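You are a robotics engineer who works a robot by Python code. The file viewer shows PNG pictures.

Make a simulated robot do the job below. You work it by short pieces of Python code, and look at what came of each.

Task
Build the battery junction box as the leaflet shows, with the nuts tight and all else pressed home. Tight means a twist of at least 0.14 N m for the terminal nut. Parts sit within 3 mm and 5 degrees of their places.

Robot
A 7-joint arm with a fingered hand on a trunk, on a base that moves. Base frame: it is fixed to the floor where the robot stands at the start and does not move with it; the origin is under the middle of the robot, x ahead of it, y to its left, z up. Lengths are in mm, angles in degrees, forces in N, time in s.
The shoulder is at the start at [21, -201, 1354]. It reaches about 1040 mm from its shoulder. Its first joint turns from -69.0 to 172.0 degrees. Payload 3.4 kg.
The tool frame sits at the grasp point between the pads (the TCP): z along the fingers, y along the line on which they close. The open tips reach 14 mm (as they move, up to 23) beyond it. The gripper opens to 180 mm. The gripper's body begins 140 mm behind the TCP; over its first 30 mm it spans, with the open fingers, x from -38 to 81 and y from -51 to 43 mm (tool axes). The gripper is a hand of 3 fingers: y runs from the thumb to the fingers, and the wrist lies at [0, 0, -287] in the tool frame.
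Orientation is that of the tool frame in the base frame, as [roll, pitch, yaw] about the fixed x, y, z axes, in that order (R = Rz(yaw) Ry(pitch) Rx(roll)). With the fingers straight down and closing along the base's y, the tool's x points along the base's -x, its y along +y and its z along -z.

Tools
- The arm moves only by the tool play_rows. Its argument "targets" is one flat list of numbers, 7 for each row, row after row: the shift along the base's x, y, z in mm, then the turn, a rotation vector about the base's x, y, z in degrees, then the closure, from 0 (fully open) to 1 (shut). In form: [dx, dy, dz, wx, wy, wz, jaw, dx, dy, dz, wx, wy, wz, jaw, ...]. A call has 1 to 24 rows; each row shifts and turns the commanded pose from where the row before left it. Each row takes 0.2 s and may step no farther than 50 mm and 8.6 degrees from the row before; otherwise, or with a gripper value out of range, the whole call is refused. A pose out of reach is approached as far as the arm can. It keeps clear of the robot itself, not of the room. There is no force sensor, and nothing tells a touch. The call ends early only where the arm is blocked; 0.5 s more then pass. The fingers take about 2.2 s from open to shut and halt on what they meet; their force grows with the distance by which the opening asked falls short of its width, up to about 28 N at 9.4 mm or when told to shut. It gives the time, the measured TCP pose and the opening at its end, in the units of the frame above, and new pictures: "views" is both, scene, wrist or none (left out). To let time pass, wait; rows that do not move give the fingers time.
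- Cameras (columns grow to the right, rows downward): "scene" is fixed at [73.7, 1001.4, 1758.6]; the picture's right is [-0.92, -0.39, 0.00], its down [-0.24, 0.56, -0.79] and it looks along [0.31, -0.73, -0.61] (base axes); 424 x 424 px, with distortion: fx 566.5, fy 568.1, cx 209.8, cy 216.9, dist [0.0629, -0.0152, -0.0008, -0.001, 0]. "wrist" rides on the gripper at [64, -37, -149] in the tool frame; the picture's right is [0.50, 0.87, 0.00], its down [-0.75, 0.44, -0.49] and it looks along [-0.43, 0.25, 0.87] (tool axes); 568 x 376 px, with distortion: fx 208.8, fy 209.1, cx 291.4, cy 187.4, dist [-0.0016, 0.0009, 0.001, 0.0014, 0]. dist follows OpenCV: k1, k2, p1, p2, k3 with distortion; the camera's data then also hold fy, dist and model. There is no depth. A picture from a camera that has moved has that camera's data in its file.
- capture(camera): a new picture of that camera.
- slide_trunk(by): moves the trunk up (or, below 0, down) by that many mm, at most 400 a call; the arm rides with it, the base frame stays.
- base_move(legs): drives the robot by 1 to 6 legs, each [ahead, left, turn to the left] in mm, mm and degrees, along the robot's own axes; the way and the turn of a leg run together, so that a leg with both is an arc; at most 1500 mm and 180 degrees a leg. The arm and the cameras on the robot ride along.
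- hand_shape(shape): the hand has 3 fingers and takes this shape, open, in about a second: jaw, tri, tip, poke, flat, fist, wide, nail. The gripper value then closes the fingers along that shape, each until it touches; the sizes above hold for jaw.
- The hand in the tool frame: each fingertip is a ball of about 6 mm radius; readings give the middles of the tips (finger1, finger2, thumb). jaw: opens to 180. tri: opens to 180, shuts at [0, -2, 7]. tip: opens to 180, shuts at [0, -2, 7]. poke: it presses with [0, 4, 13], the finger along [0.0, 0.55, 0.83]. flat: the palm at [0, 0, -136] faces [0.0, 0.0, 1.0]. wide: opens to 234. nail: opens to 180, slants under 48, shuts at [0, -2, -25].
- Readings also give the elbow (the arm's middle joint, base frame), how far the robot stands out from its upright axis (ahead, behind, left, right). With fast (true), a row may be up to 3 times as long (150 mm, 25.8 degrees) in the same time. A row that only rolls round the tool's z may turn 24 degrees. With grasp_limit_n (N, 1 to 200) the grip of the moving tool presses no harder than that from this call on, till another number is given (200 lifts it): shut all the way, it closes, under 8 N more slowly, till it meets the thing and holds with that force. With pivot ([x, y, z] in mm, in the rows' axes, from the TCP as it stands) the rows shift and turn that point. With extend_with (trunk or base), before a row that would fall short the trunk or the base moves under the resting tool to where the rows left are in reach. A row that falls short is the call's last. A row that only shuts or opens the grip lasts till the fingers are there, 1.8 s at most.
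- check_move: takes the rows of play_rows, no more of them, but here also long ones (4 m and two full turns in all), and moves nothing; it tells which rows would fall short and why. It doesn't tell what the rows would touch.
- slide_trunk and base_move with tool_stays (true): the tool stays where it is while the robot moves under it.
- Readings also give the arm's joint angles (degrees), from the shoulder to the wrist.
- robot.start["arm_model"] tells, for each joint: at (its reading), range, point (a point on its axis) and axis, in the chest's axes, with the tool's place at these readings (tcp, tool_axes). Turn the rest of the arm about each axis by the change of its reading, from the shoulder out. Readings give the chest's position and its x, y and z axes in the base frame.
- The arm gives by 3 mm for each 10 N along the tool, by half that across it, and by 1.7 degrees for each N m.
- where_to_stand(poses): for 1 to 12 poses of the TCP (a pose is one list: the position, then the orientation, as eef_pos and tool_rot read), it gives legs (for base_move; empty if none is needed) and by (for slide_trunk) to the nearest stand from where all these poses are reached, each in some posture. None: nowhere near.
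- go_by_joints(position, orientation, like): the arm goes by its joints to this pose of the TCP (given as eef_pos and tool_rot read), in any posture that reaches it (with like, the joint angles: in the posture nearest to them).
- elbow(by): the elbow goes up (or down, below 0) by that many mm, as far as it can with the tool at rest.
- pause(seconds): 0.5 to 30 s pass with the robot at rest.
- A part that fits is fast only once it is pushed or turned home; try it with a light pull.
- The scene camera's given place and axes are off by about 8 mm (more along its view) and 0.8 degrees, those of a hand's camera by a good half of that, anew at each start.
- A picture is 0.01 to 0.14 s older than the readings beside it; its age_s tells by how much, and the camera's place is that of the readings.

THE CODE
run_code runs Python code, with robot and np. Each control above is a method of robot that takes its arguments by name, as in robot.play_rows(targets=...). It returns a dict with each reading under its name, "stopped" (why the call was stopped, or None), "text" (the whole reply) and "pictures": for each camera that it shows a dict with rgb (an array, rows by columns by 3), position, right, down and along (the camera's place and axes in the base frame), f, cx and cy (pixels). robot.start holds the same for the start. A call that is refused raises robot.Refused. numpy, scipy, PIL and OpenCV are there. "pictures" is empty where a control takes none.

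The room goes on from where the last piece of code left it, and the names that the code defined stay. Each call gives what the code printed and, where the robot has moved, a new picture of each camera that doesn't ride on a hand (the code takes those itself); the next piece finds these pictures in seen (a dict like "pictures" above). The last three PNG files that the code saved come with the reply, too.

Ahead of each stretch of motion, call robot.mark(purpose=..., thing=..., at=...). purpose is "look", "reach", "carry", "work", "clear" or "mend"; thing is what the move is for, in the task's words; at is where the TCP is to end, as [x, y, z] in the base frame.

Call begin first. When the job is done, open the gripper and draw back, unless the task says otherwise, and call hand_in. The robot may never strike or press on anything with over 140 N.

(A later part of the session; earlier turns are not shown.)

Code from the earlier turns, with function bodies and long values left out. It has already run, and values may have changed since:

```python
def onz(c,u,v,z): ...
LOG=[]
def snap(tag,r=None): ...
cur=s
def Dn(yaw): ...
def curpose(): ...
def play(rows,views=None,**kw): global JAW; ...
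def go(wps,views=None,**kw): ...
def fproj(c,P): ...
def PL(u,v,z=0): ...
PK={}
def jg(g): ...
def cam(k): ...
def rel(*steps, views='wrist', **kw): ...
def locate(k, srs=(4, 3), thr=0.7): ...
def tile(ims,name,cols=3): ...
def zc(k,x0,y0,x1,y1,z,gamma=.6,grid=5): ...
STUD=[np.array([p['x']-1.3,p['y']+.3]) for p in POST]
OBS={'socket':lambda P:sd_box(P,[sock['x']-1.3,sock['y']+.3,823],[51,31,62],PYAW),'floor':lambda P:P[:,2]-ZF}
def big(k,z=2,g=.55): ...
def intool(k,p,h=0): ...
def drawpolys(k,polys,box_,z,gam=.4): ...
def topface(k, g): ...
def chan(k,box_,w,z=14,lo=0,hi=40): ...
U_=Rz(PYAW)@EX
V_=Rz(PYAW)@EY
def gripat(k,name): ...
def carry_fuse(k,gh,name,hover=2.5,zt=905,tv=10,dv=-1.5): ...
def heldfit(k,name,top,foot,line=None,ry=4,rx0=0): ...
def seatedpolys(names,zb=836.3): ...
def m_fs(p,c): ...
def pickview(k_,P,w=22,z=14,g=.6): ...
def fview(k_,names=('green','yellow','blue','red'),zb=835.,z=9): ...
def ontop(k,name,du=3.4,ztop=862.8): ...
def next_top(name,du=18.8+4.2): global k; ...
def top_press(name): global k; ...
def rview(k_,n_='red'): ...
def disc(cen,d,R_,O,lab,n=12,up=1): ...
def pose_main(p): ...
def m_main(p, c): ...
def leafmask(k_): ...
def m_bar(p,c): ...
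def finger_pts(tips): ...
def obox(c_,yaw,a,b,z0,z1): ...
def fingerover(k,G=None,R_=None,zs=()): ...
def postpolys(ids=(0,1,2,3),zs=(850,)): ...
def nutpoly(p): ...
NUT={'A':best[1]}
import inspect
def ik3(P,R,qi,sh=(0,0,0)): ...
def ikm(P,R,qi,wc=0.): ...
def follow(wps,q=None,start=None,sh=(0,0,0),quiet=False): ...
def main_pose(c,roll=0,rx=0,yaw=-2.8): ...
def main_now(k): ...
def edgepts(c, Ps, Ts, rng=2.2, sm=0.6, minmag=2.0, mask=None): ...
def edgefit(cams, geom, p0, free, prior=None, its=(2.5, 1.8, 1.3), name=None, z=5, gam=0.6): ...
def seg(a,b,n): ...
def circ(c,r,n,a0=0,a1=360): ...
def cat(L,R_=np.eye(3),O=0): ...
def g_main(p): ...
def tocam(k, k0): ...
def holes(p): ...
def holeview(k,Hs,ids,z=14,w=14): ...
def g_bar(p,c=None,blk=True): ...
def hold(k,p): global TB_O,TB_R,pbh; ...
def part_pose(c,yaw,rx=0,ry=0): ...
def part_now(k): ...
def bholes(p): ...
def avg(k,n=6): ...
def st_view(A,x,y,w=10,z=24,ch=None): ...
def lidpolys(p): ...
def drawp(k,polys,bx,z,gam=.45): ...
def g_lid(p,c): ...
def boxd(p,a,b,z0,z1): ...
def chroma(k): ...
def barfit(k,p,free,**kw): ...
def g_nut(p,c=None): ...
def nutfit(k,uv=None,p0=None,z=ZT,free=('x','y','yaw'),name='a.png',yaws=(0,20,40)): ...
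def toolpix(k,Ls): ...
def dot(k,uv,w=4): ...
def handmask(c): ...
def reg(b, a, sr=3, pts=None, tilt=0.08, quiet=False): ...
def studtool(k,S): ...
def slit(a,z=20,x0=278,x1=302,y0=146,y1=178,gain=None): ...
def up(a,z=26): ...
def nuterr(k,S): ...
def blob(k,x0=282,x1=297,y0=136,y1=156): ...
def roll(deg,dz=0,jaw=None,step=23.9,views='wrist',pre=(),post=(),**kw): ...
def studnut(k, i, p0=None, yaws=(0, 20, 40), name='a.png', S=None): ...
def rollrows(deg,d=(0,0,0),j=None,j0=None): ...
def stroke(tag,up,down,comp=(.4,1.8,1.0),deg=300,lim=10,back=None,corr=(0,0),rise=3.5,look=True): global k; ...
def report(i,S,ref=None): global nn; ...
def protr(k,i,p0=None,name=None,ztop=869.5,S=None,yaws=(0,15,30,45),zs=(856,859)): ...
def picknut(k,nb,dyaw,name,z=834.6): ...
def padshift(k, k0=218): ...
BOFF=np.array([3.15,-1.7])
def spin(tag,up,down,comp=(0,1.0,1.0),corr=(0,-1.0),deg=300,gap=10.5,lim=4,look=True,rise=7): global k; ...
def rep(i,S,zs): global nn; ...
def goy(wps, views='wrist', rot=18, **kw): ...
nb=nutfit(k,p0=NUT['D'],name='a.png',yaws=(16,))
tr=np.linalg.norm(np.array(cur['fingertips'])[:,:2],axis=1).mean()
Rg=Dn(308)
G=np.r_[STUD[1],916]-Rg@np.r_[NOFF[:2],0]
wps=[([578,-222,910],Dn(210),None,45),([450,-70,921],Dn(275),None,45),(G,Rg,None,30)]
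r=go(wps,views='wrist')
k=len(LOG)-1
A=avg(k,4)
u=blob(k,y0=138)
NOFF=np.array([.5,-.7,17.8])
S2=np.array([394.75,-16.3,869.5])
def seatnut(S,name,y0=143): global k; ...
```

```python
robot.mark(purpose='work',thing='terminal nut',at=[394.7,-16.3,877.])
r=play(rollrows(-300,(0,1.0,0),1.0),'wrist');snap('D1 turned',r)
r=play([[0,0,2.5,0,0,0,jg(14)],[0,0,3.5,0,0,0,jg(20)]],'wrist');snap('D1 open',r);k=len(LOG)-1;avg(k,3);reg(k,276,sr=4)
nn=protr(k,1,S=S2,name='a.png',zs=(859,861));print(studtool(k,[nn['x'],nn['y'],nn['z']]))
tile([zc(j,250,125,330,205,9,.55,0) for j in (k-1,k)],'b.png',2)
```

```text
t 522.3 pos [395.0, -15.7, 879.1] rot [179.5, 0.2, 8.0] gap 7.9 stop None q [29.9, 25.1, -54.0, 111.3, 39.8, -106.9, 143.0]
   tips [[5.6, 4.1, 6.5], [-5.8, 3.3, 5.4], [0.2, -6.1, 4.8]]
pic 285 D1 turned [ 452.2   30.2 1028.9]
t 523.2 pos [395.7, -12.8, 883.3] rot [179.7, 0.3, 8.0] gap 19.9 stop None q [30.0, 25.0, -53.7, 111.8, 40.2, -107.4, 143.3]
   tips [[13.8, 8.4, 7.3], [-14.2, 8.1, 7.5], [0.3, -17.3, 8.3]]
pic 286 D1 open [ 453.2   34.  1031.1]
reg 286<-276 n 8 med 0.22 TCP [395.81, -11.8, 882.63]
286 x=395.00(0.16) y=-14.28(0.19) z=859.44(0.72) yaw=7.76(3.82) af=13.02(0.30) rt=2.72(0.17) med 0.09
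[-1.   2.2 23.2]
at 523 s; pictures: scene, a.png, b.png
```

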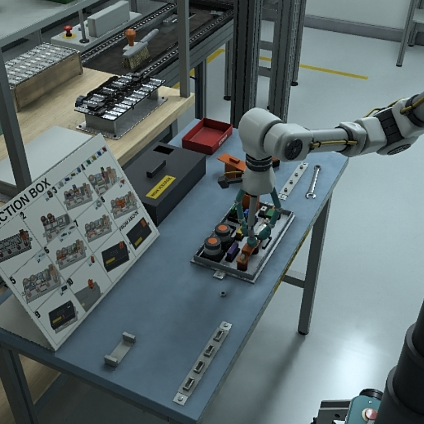

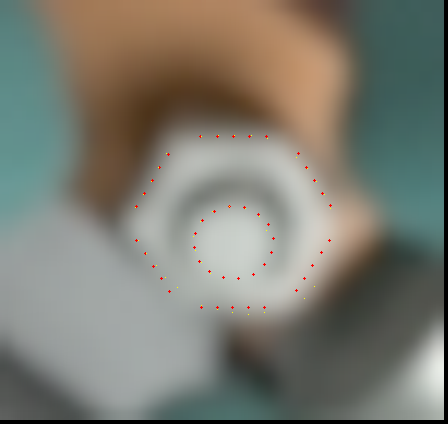

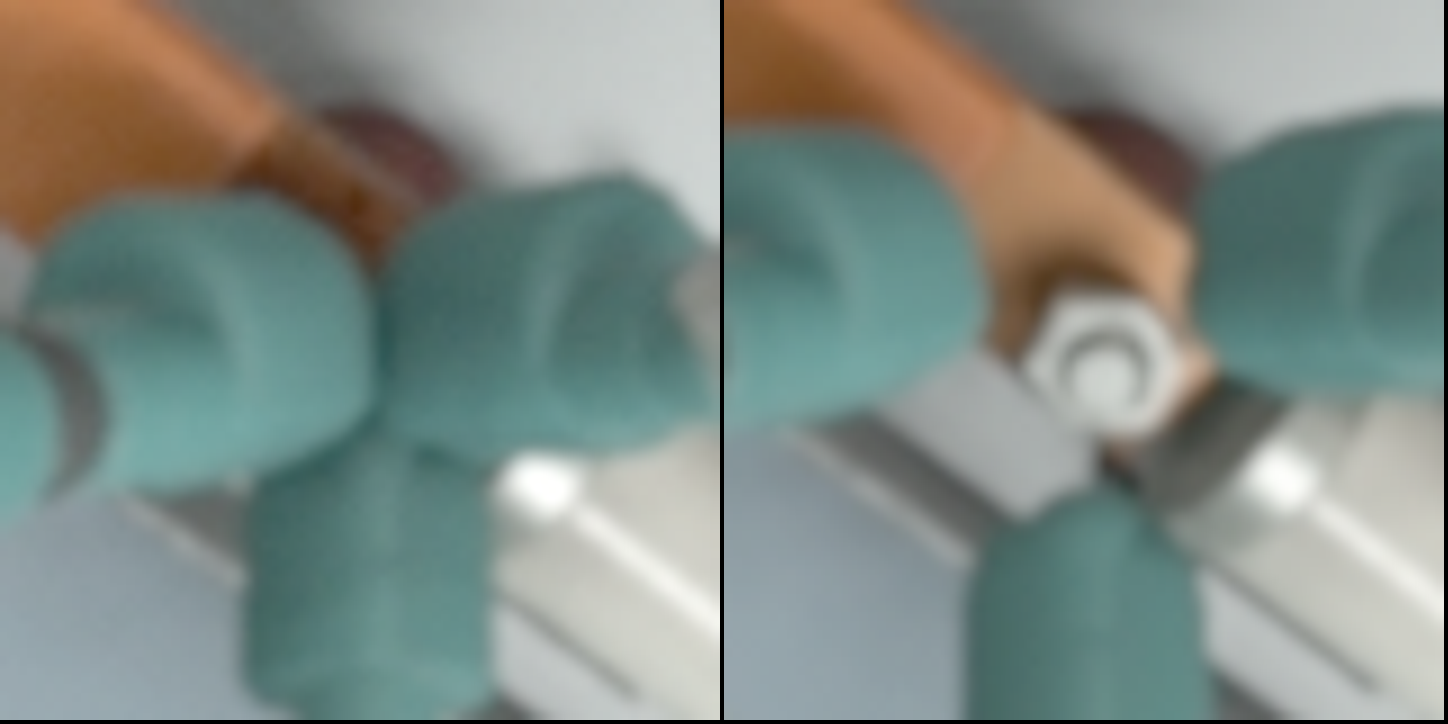

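```python
spin('D2',0,9.5,corr=(0,-1.0),comp=(-.7,-1.0,.7),rise=9);rep(1,S2,(858,860))
spin('D3',0,11.0,corr=(.7,1.0),comp=(-.7,-1.0,.7),rise=10.3);rep(1,S2,(857,859))
spin('D4',0,12.3,corr=(.7,1.0),comp=(-.7,-1.0,.7),rise=11.6);rep(1,S2,(856,858))
tile([zc(j,250,125,330,205,6,.55,0) for j in range(k-5,k+1)],'b.png',3)
tile([zc(j,276,150,302,176,12,.9,0) for j in (k-9,k-6,k-3,k,276,237)],'a.png',6)
```

```text
t 526.8 pos [394.5, -14.4, 878.5] rot [179.9, -0.1, -51.8] gap 10.5 stop None q [68.7, 36.8, -101.8, 114.0, 63.5, -75.9, -135.4]
   tips [[6.7, 4.9, 5.0], [-10.0, 6.2, 6.5], [0.4, -12.7, 7.9]]
pic 287 D2 on [ 463.2  -41.3 1028. ]
t 530.2 pos [393.3, -17.3, 877.2] rot [-179.8, 0.1, 7.7] gap 11.2 stop None q [28.5, 25.0, -52.6, 111.6, 39.0, -106.7, 142.1]
   tips [[8.0, 5.3, 5.5], [-6.5, 4.0, 5.0], [-0.3, -9.2, 6.2]]
pic 288 D2 turned [ 452.4   27.2 1026.8]
t 531.2 pos [392.3, -17.3, 883.6] rot [179.9, 0.2, 8.0] gap 19.6 stop None q [28.7, 24.9, -52.4, 112.3, 39.3, -107.8, 142.3]
   tips [[14.1, 8.1, 6.8], [-14.9, 7.9, 7.7], [0.0, -17.0, 6.7]]
pic 289 D2 open [ 450.4   29.  1032.5]
reg 289<-286 n 15 med 0.09 TCP [393.53, -15.92, 882.93]
289 x=395.20(0.53) y=-14.16(0.42) z=859.12(1.63) yaw=-0.02(4.17) af=12.85(0.26) rt=2.51(0.51) med 0.08
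  in tool [ 2.  -1.6 23.8]
t 534.8 pos [393.1, -14.5, 875.3] rot [179.9, 0.1, -51.9] gap 12.0 stop None q [67.8, 36.9, -101.2, 114.0, 63.1, -76.1, -135.5]
   tips [[9.2, 5.8, 5.9], [-9.8, 6.3, 6.5], [0.2, -12.1, 6.7]]
pic 290 D3 on [ 461.8  -42.2 1025.4]
t 538.0 pos [394.4, -15.7, 875.9] rot [-179.7, -0.3, 8.1] gap 9.7 stop None q [27.6, 24.3, -51.7, 111.5, 37.9, -107.1, 140.9]
   tips [[8.6, 2.9, 5.8], [-6.1, 4.9, 5.2], [-0.2, -6.3, 6.4]]
pic 291 D3 turned [ 452.1   28.2 1025.8]
t 538.9 pos [390.9, -16.4, 884.0] rot [-179.8, -0.2, 7.8] gap 21.4 stop None q [27.8, 24.2, -51.2, 112.6, 38.3, -108.5, 141.5]
   tips [[13.6, 7.4, 6.5], [-13.8, 8.0, 6.8], [0.0, -15.5, 7.2]]
pic 292 D3 open [ 450.5   29.3 1035. ]
reg 292<-289 n 16 med 0.05 TCP [393.47, -14.02, 883.84]
292 x=393.49(0.20) y=-15.64(0.22) z=853.36(0.75) yaw=32.73(3.45) af=13.63(0.22) rt=3.05(0.19) med 0.10
  in tool [-0.2  1.7 30.5]
t 542.4 pos [394.9, -15.9, 876.5] rot [179.7, 0.0, -51.7] gap 10.9 stop None q [67.6, 37.0, -100.8, 113.9, 63.2, -76.2, -135.9]
   tips [[9.5, 5.1, 6.6], [-10.8, 6.3, 7.7], [-0.4, -11.5, 7.2]]
pic 293 D4 on [ 463.5  -43.4 1025.4]
t 545.7 pos [394.4, -16.6, 876.2] rot [-180.0, 0.1, 8.2] gap 9.6 stop None q [27.2, 23.6, -51.0, 111.2, 37.3, -107.9, 140.2]
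   tips [[7.2, 3.6, 5.6], [-6.3, 3.5, 5.8], [-0.5, -9.0, 6.0]]
pic 294 D4 turned [ 451.5   28.8 1025.6]
t 546.6 pos [391.8, -16.2, 885.1] rot [-180.0, 0.2, 8.1] gap 18.4 stop None q [27.4, 23.5, -50.3, 112.4, 37.9, -109.4, 140.7]
   tips [[13.4, 7.7, 7.5], [-13.8, 8.3, 7.0], [-0.1, -16.5, 6.5]]
pic 295 D4 open [ 449.9   28.2 1035. ]
reg 295<-292 n 15 med 0.04 TCP [393.42, -15.4, 885.31]
295 x=394.29(0.19) y=-14.93(0.18) z=855.03(0.63) yaw=15.58(3.09) af=13.05(0.19) rt=3.29(0.20) med 0.11
  in tool [ 1.1 -0.4 30.3]
at 547 s; pictures: scene, b.png, a.png
```

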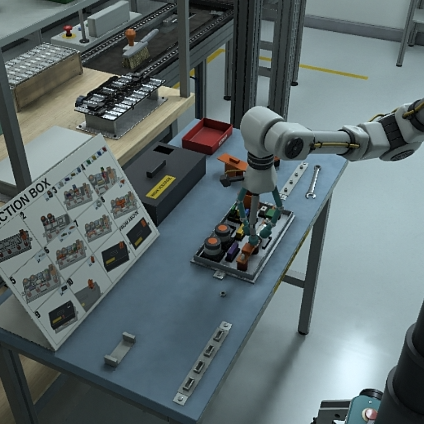

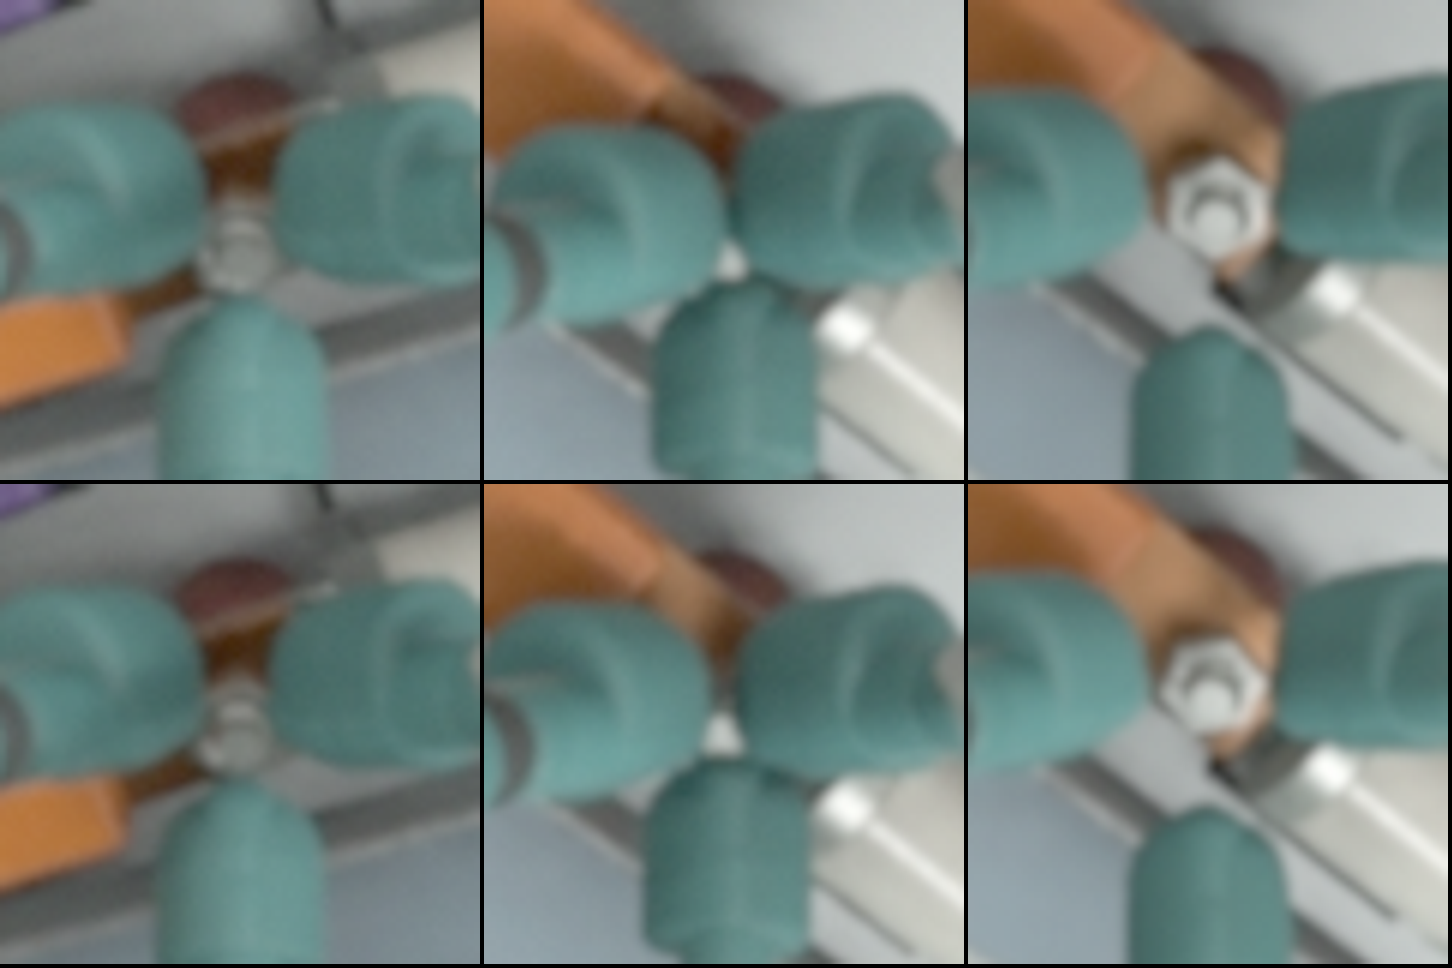

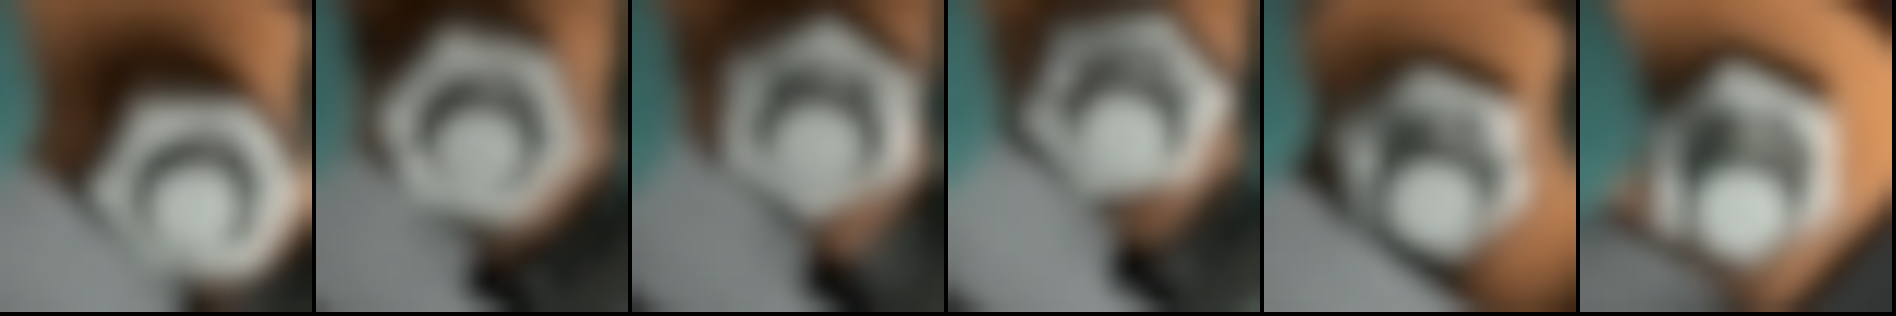

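```python
spin('D5',0,14.3,corr=(.7,1.0),comp=(-.2,-1.0,.7),rise=13);rep(1,S2,(856,858))
spin('D6',0,15.0,corr=(.2,1.0),comp=(-.2,-1.0,.7),rise=14);rep(1,S2,(855,857))
tile([zc(j,250,125,330,205,6,.55,0) for j in range(k-5,k+1)],'b.png',3)
tile([zc(j,276,146,302,176,12,.9,0) for j in (k-9,k-6,k-3,k,276,237)],'a.png',6)
```

```text
t 550.0 pos [394.9, -14.6, 875.0] rot [-179.8, -0.1, -51.8] gap 9.4 stop None q [67.2, 37.0, -100.7, 114.0, 62.3, -76.2, -135.7]
   tips [[9.4, 5.1, 6.4], [-9.6, 6.4, 7.8], [0.9, -11.3, 7.5]]
pic 296 D5 on [ 462.8  -42.5 1024.7]
t 553.1 pos [395.2, -16.5, 874.4] rot [-179.9, -0.1, 8.2] gap 10.7 stop None q [26.4, 22.8, -49.9, 110.8, 36.1, -108.1, 139.1]
   tips [[7.7, 0.4, 6.4], [-7.2, 4.8, 4.2], [0.0, -7.6, 5.6]]
pic 297 D5 turned [ 452.    28.9 1024.3]
t 554.0 pos [393.9, -17.4, 886.4] rot [180.0, 0.0, 8.0] gap 16.6 stop None q [26.8, 22.6, -49.2, 112.0, 36.7, -110.0, 139.7]
   tips [[14.3, 7.9, 8.5], [-14.5, 7.6, 7.4], [-0.5, -16.1, 8.4]]
pic 298 D5 open [ 453.3   28.9 1035.9]
reg 298<-295 n 15 med 0.04 TCP [395.71, -15.44, 885.37]
298 x=394.68(0.21) y=-14.83(0.16) z=855.13(0.67) yaw=21.22(4.26) af=12.94(0.24) rt=3.13(0.18) med 0.14
  in tool [-0.9 -0.8 30.2]
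t 557.6 pos [395.5, -15.1, 872.8] rot [179.8, 0.0, -51.7] gap 11.5 stop None q [68.2, 36.7, -101.9, 113.5, 63.2, -75.5, -135.7]
   tips [[8.5, 5.0, 6.5], [-11.5, 7.2, 7.0], [-0.2, -11.9, 6.9]]
pic 299 D6 on [ 464.4  -41.8 1022.3]
t 560.9 pos [395.3, -16.1, 874.6] rot [-179.8, -0.2, 8.6] gap 11.1 stop None q [26.9, 23.6, -50.9, 110.9, 37.0, -107.2, 139.5]
   tips [[8.2, 2.5, 5.5], [-5.4, 6.9, 6.9], [-0.4, -9.4, 6.5]]
pic 300 D6 turned [ 450.5   28.9 1024.6]
t 561.7 pos [394.3, -16.2, 885.1] rot [-179.9, 0.0, 8.3] gap 19.3 stop None q [27.8, 23.9, -50.9, 112.4, 38.3, -108.8, 140.9]
   tips [[15.4, 7.7, 6.3], [-13.1, 8.0, 7.1], [-0.4, -15.2, 6.3]]
pic 301 D6 open [ 451.1   29.  1033.6]
reg 301<-298 n 16 med 0.05 TCP [394.68, -14.71, 884.78]
301 x=394.74(0.18) y=-14.85(0.18) z=854.46(0.62) yaw=43.10(3.62) af=13.09(0.23) rt=3.20(0.17) med 0.14
  in tool [ 0.1  0.2 30.3]
at 562 s; pictures: scene, b.png, a.png
```

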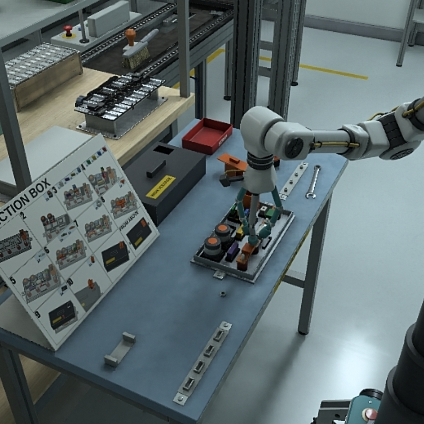

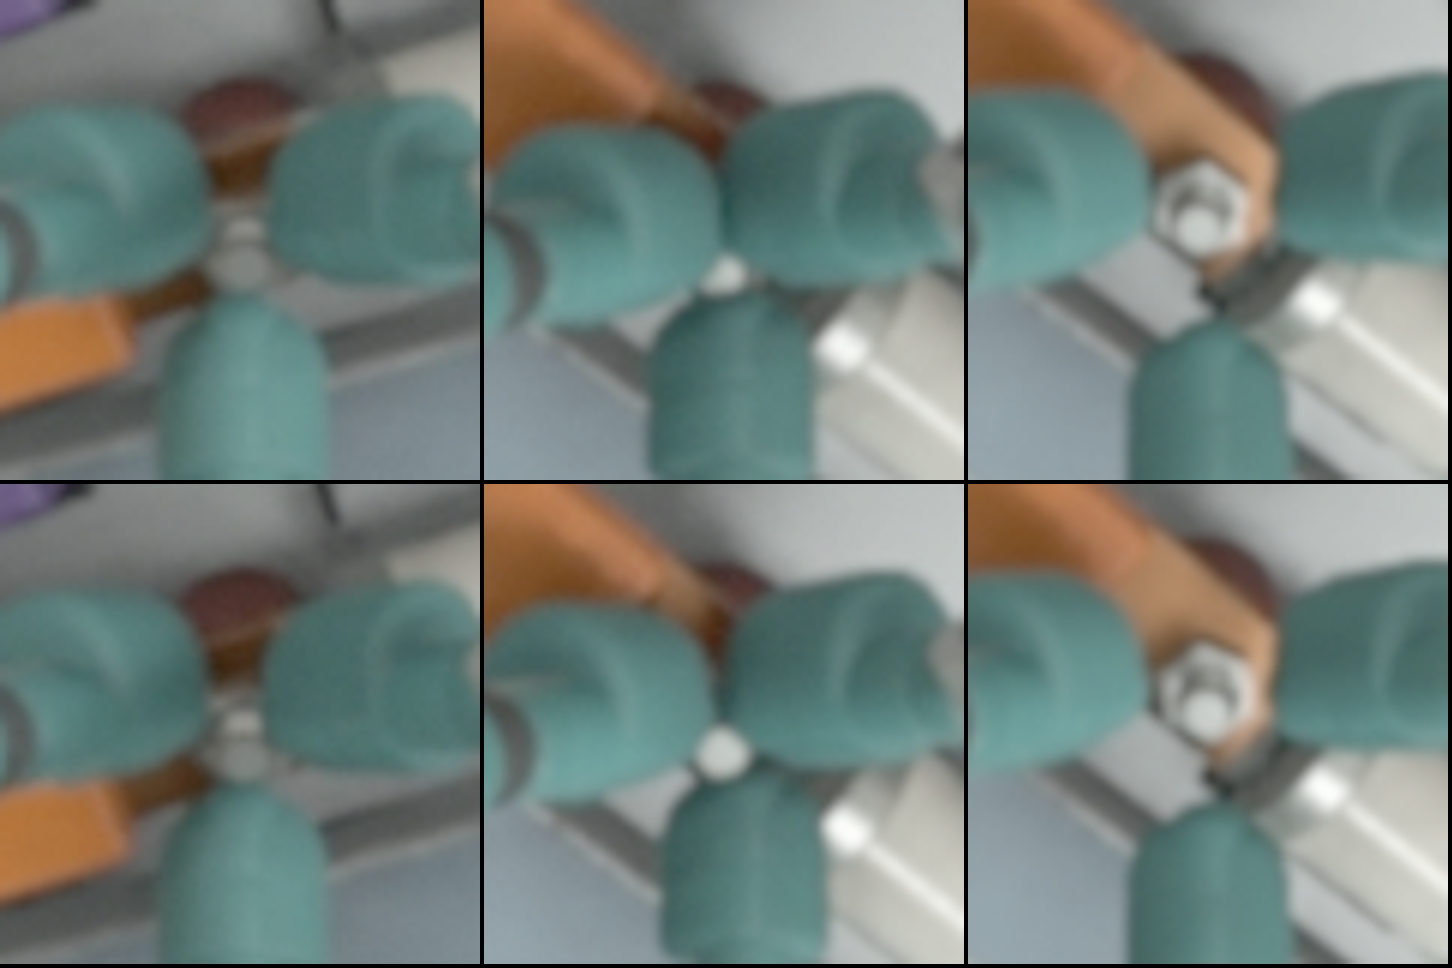

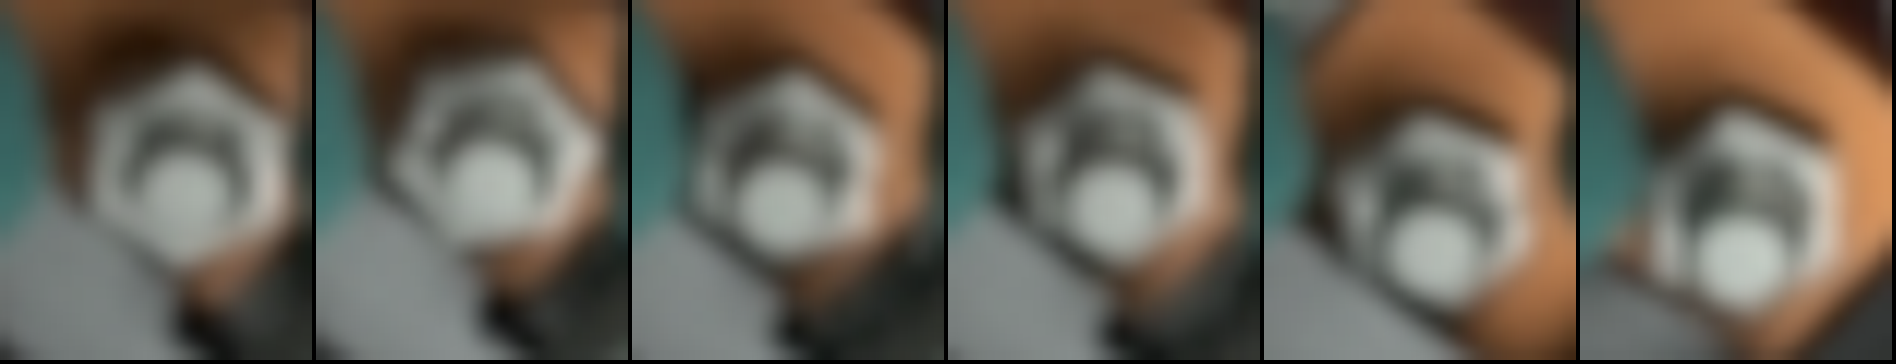

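```python
robot.mark(purpose='reach',thing='terminal nut',at=[406.8,150.3,835.])
r=goy([([395,-8,900],14,jg(20),45),([402,100,902],108,None,20),([406,146,872],42,None,20),([406.8,150.3,848],17.7,None,15)],fast=True);snap('near nut A',r);k=len(LOG)-1;avg(k,3);big(k).save('c.png')
nb=nutfit(k,p0=NUT['A'],name='a.png',yaws=(10,));print(intool(k,nb))
```

```text
t 564.9 pos [406.5, 148.7, 847.7] rot [179.9, 0.2, -170.3] gap 20.2 stop None q [58.8, 13.7, -93.0, 95.7, 58.2, -83.3, -14.4]
   tips [[15.4, 7.7, 6.3], [-14.5, 7.0, 6.4], [-0.4, -15.2, 6.3]]
pic 302 near nut A [350.2 100.5 997.2]
x=406.82(0.15) y=150.09(0.25) yaw=17.70(4.91) med 0.02
x=406.69(0.20) y=150.30(0.17) yaw=12.13(5.70) med 0.01
[ 0.4  2.4 28.4]
at 565 s; pictures: scene, c.png, a.png
```

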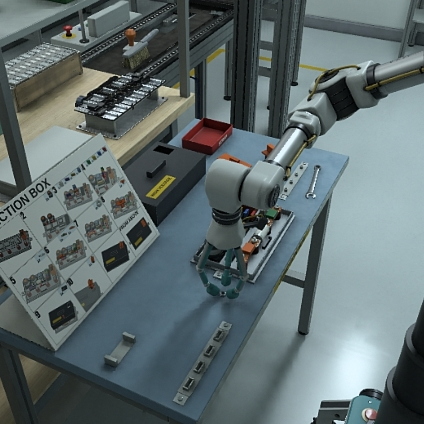

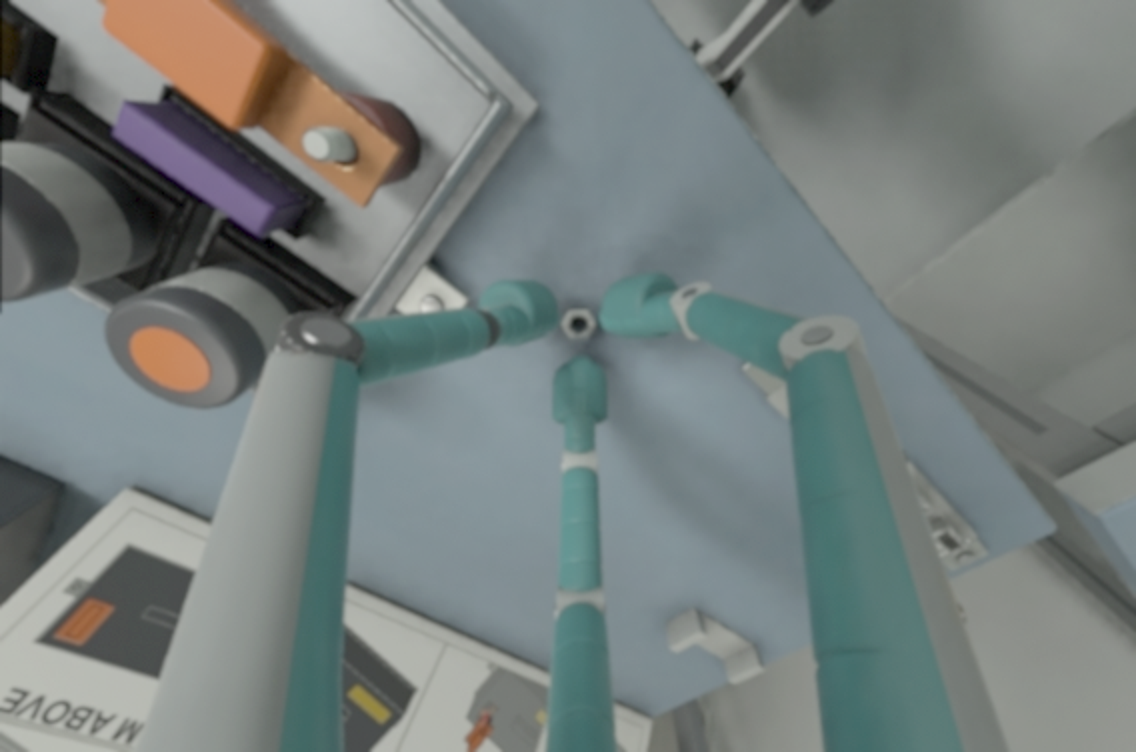

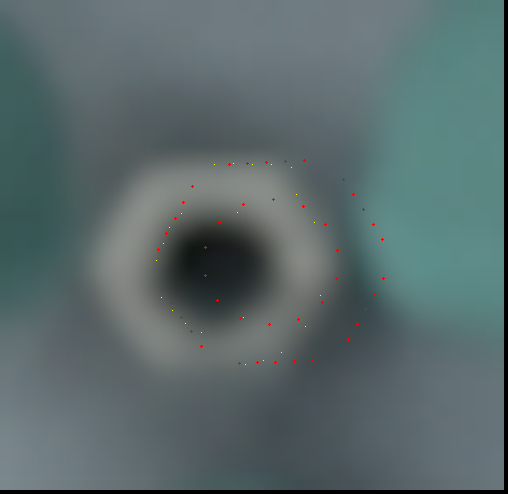

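```python
nb=nutfit(k,(288.5,161.5),p0=NUT['A'],name='a.png',yaws=(10,));io=intool(k,nb);print(io);assert np.linalg.norm(io[:2])<3
picknut(k,nb,0,'nut A',z=834.6);tr=np.linalg.norm(np.array(cur['fingertips'])[:,:2],axis=1).mean()
if tr<8.2:
    robot.mark(purpose='carry',thing='terminal nut',at=[float(STUD[0][0]),float(STUD[0][1]),881.])
    r=rel((0,0,-1.5,0,None,1),(0,0,0,0,None,1),(0,0,8,0,None,1),(0,0,8,0,None,1),(0,-6,22,8,None,1),grasp_limit_n=7);snap('nut A lifted',r)
k=len(LOG)-1;A=avg(k,4)
tile([zc(k,230,90,350,210,5,.5,0),zc(robot.capture(camera='scene')['pictures']['scene'],198,255,248,305,12,.6,0),slit(A)],'b.png',3)
```

```text
x=409.13(0.13) y=147.57(0.14) yaw=9.76(2.86) med 0.20
x=409.14(0.13) y=147.58(0.14) yaw=9.91(2.86) med 0.21
[-1.6 -0.7 28.4]
[407.4 147.9 847.9] [1.5 0.3 0. ] 0
t 566.1 pos [407.4, 149.3, 835.4] rot [179.9, 0.2, -170.3] gap 20.2 stop None q [58.0, 13.1, -93.5, 93.8, 57.5, -82.0, -15.3]
   tips [[15.4, 7.7, 6.3], [-14.5, 7.0, 6.4], [-0.4, -15.2, 6.3]]
pic 303 at nut A [350.3 101.7 984.5]
x=408.06(0.13) y=148.77(0.14) yaw=9.44(3.04) med 0.21
x=408.04(0.13) y=148.77(0.13) yaw=9.94(2.96) med 0.19
[-0.4 -0.5 15.7]
t 567.6 pos [408.4, 150.3, 837.0] rot [179.9, 0.3, -170.3] gap 10.9 stop None q [58.1, 13.1, -93.4, 93.9, 57.6, -82.1, -15.3]
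   tips [[6.1, 2.5, 4.2], [-5.1, 4.1, 5.0], [0.3, -7.9, 4.4]]
pic 304 nut A closed [351.3 102.8 985.9]
tip r [6.6 6.5 7.9]
t 569.2 pos [408.2, 143.1, 872.0] rot [179.8, 0.1, -162.6] gap 9.9 stop None q [61.1, 15.2, -92.6, 98.9, 60.5, -84.6, -21.4]
   tips [[6.1, 2.5, 4.2], [-5.1, 4.1, 5.0], [0.3, -7.9, 4.4]]
pic 305 nut A lifted [ 356.2   88.2 1021.4]
at 569 s; pictures: scene, a.png, b.png
```

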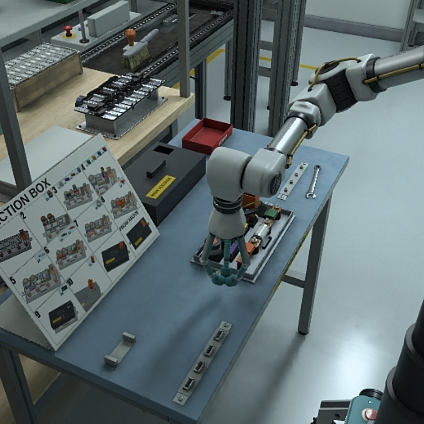

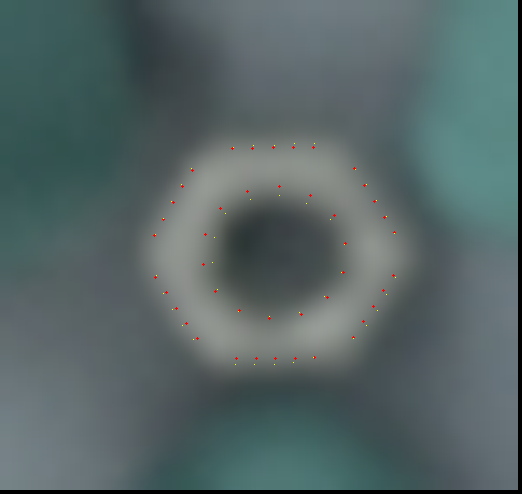

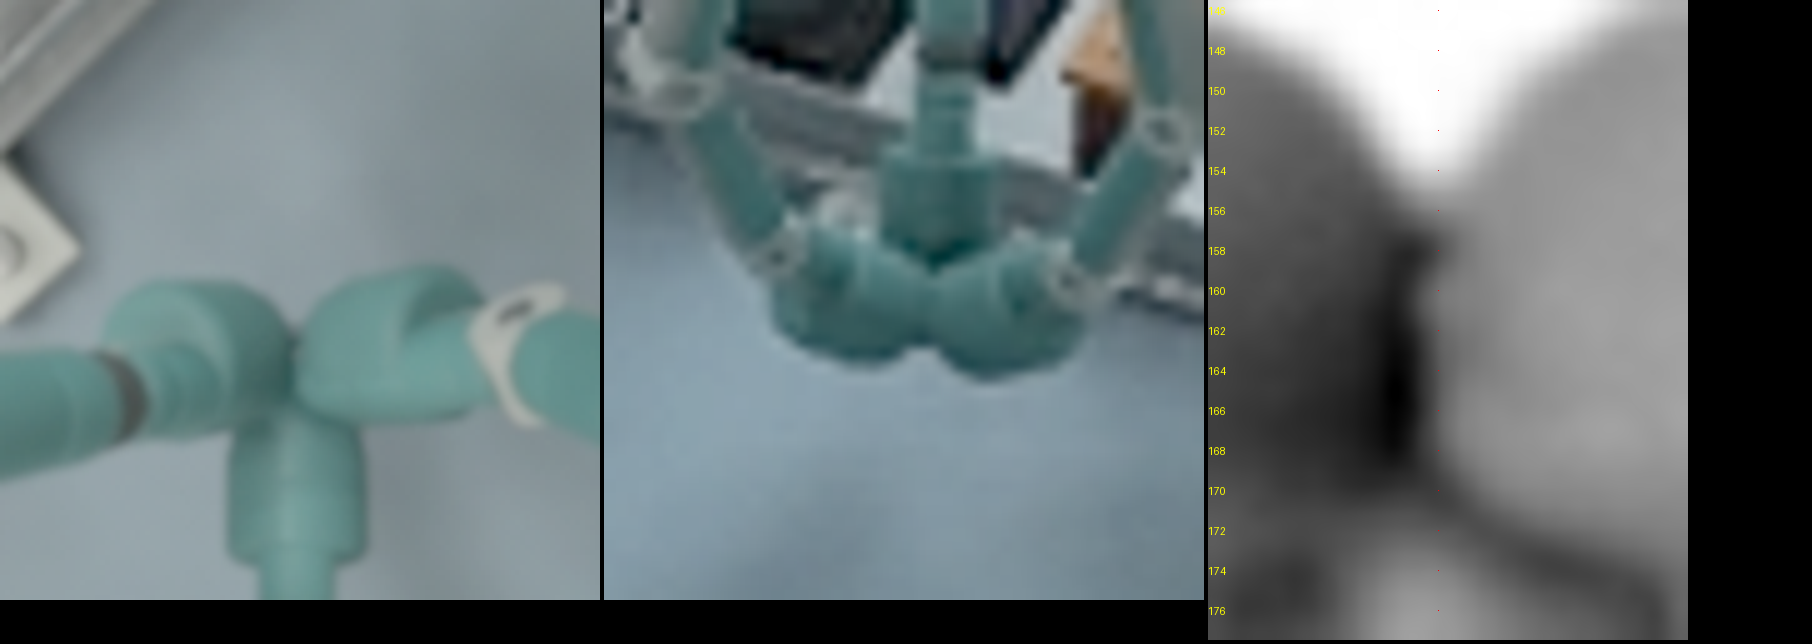

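```python
NOFF=np.array([0,-1.0,17.8]);Rg=Dn(308);G=np.r_[STUD[0],916]-Rg@np.r_[NOFF[:2],0];P,R=curpose()
wps=[([404,105,908],Dn(245),None,45),(G,Rg,None,30)];follow([('w',w[0],w[1]) for w in wps])
r=go(wps,views='wrist');snap('over stud1',r);k=len(LOG)-1;A=avg(k,4);locate(k);reg(k,281)
tile([zc(k,255,105,325,185,9,.6,5),drawpolys(k,postpolys([0])[1:],(255,105,325,185),9,.6),slit(A)],'b.png',3);print(fproj(cam(k),np.array([np.r_[STUD[0],869.5]])));u=blob(k,y0=138);print(u,onz(cam(k),*u,855.5)[:2]-BOFF);big(k).save('c.png')
```

```text
w            [ 69.  22. -97. 107.  66. -82. -67.] err 0.0
  w            [  76.   29. -104.  114.   69.  -76. -129.] err 0.0
t 572.6 pos [397.9, 53.5, 915.0] rot [180.0, 0.3, -51.9] gap 8.5 stop None q [76.4, 28.2, -104.8, 113.4, 69.9, -75.8, -128.5]
   tips [[4.3, 3.3, 6.6], [-4.9, 3.2, 5.8], [-0.7, -7.3, 5.9]]
pic 306 over stud1 [ 467.2   26.1 1065.8]
locate 306 [0.02, -1.38, 0.62, -0.06, -0.09, -0.01] tabL:0.6 pk1:1.0 slot1:0.4 pc0:0.3 pc1:0.4 pc4:1.5 pc5:0.4 pc8:0.6 stud2:1.4 orB2:0.2
reg 306<-281 n 8 med 0.23 TCP [398.68, 53.72, 917.26]
[[290.2 150. ]]
[289.9 142.4] [397.8  54.7]
at 573 s; pictures: scene, b.png, c.png
```

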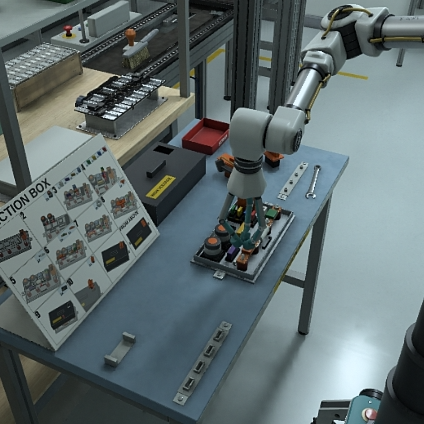

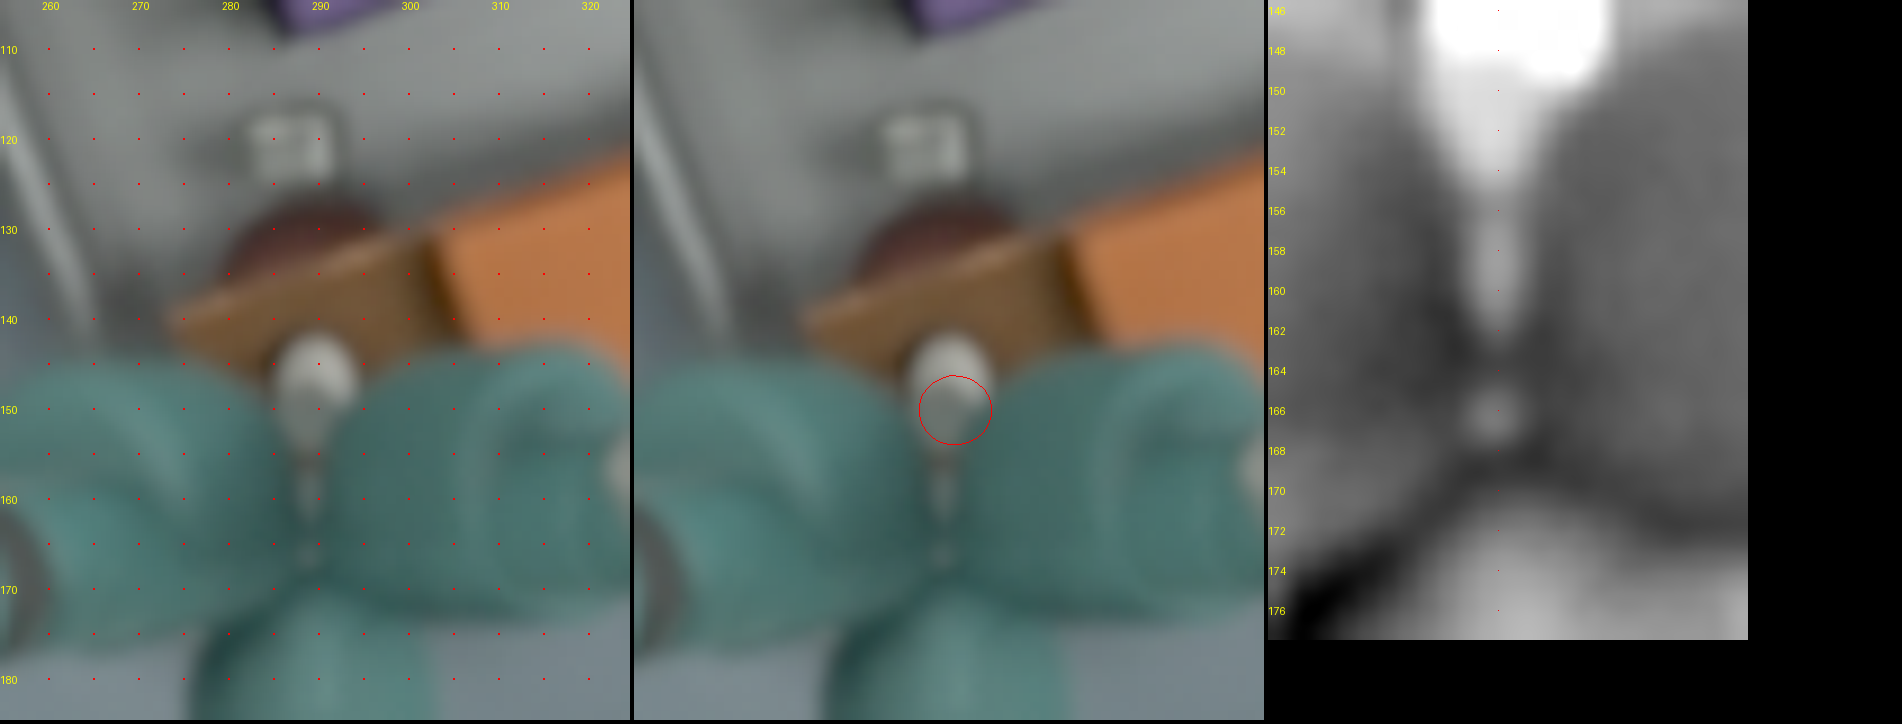

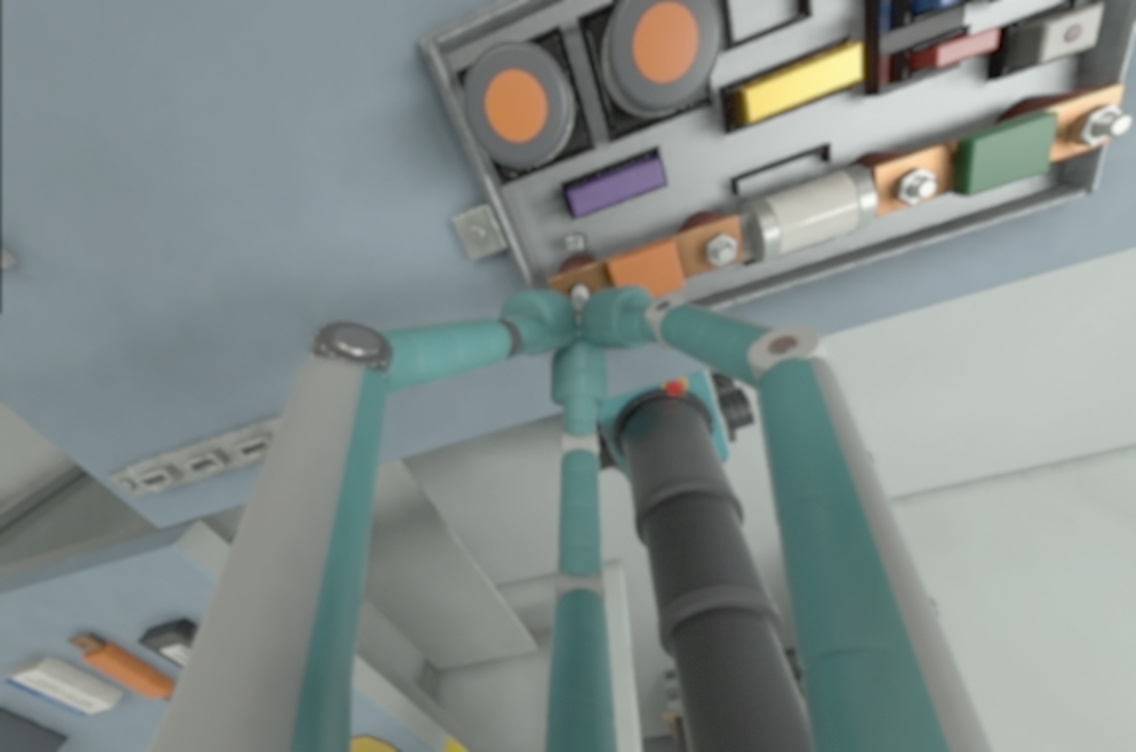

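```python
A=avg(k,10);c=cam(k);print(onz(c,287,121,832),onz(c,287,121,838.5),onz(c,287,121,828.7))
for uv in ((281,93),(287,109),(331,76),(333,91),(284,93)): print(uv,onz(c,*uv,829),onz(c,*uv,858))
zc(k,262,95,322,150,18,.7,5).save('a.png')
sc=np.mean([robot.capture(camera='scene')['pictures']['scene']['rgb'].astype('f4') for i in range(10)],0).astype('u1');cS=dict(cam('S'),rgb=sc);u=fproj(cS,np.array([[417,46,832.]]))[0];print(u);x,y=u.round().astype(int);zc(cS,x-20,y-20,x+20,y+20,20,.6,0).save('b.png')
print(PK);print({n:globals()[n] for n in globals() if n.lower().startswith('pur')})
```

```text
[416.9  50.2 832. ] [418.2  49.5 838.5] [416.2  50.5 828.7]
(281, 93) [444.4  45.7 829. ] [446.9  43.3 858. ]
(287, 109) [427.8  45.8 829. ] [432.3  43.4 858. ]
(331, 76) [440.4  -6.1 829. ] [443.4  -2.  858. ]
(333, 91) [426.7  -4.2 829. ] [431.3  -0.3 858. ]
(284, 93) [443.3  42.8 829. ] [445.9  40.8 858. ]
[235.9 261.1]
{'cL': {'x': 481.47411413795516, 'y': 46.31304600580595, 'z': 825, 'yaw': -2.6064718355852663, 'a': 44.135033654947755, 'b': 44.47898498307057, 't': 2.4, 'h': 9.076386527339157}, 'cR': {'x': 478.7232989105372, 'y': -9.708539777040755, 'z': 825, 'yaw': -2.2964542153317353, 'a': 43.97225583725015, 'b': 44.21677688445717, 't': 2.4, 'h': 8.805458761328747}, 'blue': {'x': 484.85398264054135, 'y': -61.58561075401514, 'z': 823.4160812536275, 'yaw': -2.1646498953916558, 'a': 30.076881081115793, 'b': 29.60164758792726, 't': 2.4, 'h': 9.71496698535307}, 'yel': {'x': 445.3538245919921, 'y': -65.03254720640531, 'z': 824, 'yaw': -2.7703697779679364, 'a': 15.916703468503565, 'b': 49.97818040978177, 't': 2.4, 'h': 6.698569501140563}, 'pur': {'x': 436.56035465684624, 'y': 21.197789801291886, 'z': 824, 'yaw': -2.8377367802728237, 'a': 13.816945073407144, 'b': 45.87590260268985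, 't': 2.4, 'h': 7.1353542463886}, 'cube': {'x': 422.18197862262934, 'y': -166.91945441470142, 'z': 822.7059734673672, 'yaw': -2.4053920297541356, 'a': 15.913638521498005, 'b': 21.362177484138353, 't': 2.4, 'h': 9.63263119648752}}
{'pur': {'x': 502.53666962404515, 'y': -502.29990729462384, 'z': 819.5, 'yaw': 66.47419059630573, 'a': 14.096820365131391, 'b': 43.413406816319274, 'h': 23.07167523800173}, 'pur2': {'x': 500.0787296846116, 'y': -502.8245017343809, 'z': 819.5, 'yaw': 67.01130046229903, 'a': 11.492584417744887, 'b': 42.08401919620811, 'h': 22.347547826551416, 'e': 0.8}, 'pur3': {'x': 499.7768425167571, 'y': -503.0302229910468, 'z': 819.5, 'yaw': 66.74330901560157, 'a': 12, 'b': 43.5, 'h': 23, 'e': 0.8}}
at 573 s; pictures: a.png, b.png
```

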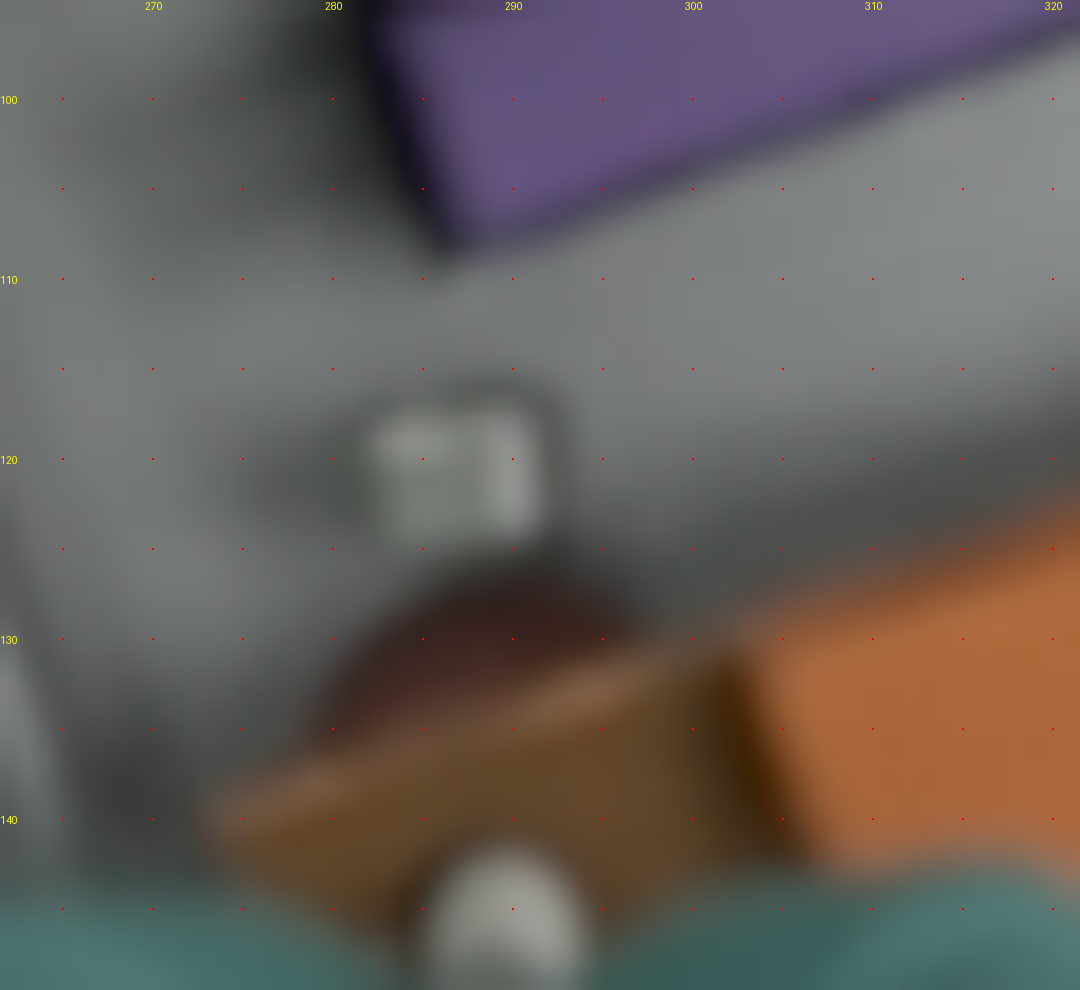

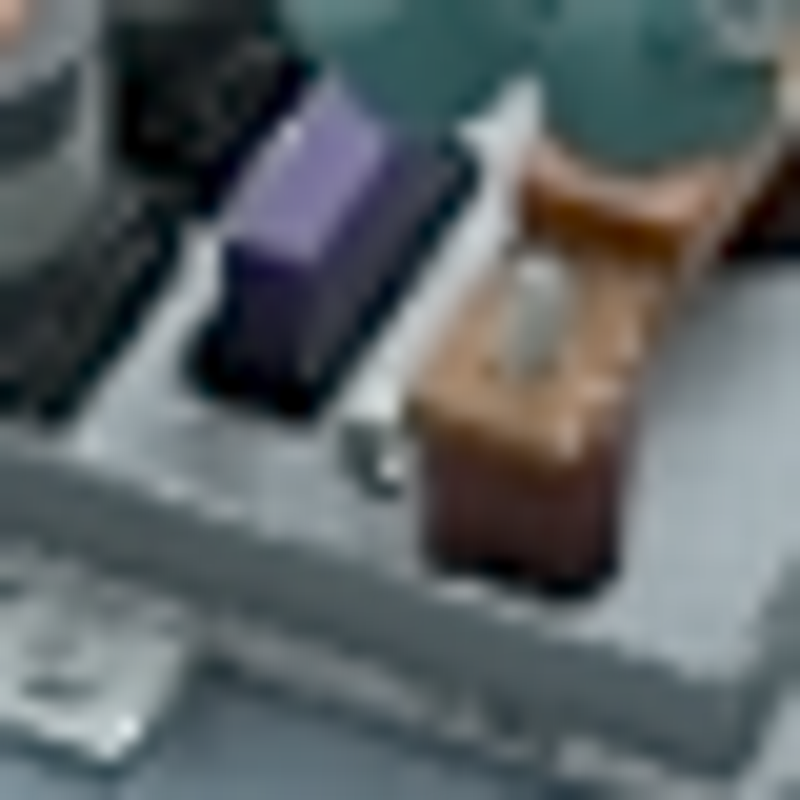

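```python
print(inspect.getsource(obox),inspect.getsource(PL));print(U_,V_)
# probe the walls in the obstacle model
for n,pts_ in (('wL',[[425,y,835] for y in range(60,85,2)]),('wN',[[x,20,835] for x in range(350,372,2)])): print(n,[(p[0] if n=='wN' else p[1],round(float(OBS[n](np.array([p],float))[0]),1)) for p in pts_])
print([ (n,round(float(OBS[n](np.array([[455,46,870.]]))[0]),1)) for n in ('contL','contR')])
c=cam(306);print('wall top inner/outer',onz(c,259,116,840.6),onz(c,255,116,840.6),'foot',onz(c,263,116,825.3))
c=cam(302);zc(302,150,20,290,190,7,.6,5).save('a.png');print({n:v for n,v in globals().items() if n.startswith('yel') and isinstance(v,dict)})
```

```text
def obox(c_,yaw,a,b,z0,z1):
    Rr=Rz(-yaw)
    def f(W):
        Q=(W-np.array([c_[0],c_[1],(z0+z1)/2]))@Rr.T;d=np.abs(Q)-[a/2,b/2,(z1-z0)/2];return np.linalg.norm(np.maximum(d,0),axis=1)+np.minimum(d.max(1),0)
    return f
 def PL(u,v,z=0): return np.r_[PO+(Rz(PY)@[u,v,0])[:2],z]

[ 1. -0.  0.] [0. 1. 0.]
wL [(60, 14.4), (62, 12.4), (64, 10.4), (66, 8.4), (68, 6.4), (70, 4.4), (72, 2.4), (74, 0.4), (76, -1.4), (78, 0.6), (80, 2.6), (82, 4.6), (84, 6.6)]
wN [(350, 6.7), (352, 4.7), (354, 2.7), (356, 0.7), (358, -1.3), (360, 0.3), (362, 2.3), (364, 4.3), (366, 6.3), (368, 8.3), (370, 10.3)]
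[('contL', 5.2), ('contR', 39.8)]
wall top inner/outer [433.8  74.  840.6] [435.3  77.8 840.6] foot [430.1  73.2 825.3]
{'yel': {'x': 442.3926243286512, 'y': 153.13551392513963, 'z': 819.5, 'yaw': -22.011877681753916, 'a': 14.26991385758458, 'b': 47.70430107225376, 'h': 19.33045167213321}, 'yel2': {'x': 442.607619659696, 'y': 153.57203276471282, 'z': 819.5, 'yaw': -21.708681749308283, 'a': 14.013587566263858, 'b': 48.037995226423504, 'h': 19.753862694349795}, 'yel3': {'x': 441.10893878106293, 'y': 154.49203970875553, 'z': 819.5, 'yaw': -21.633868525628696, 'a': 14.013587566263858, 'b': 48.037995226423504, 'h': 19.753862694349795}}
at 573 s; pictures: a.png
```

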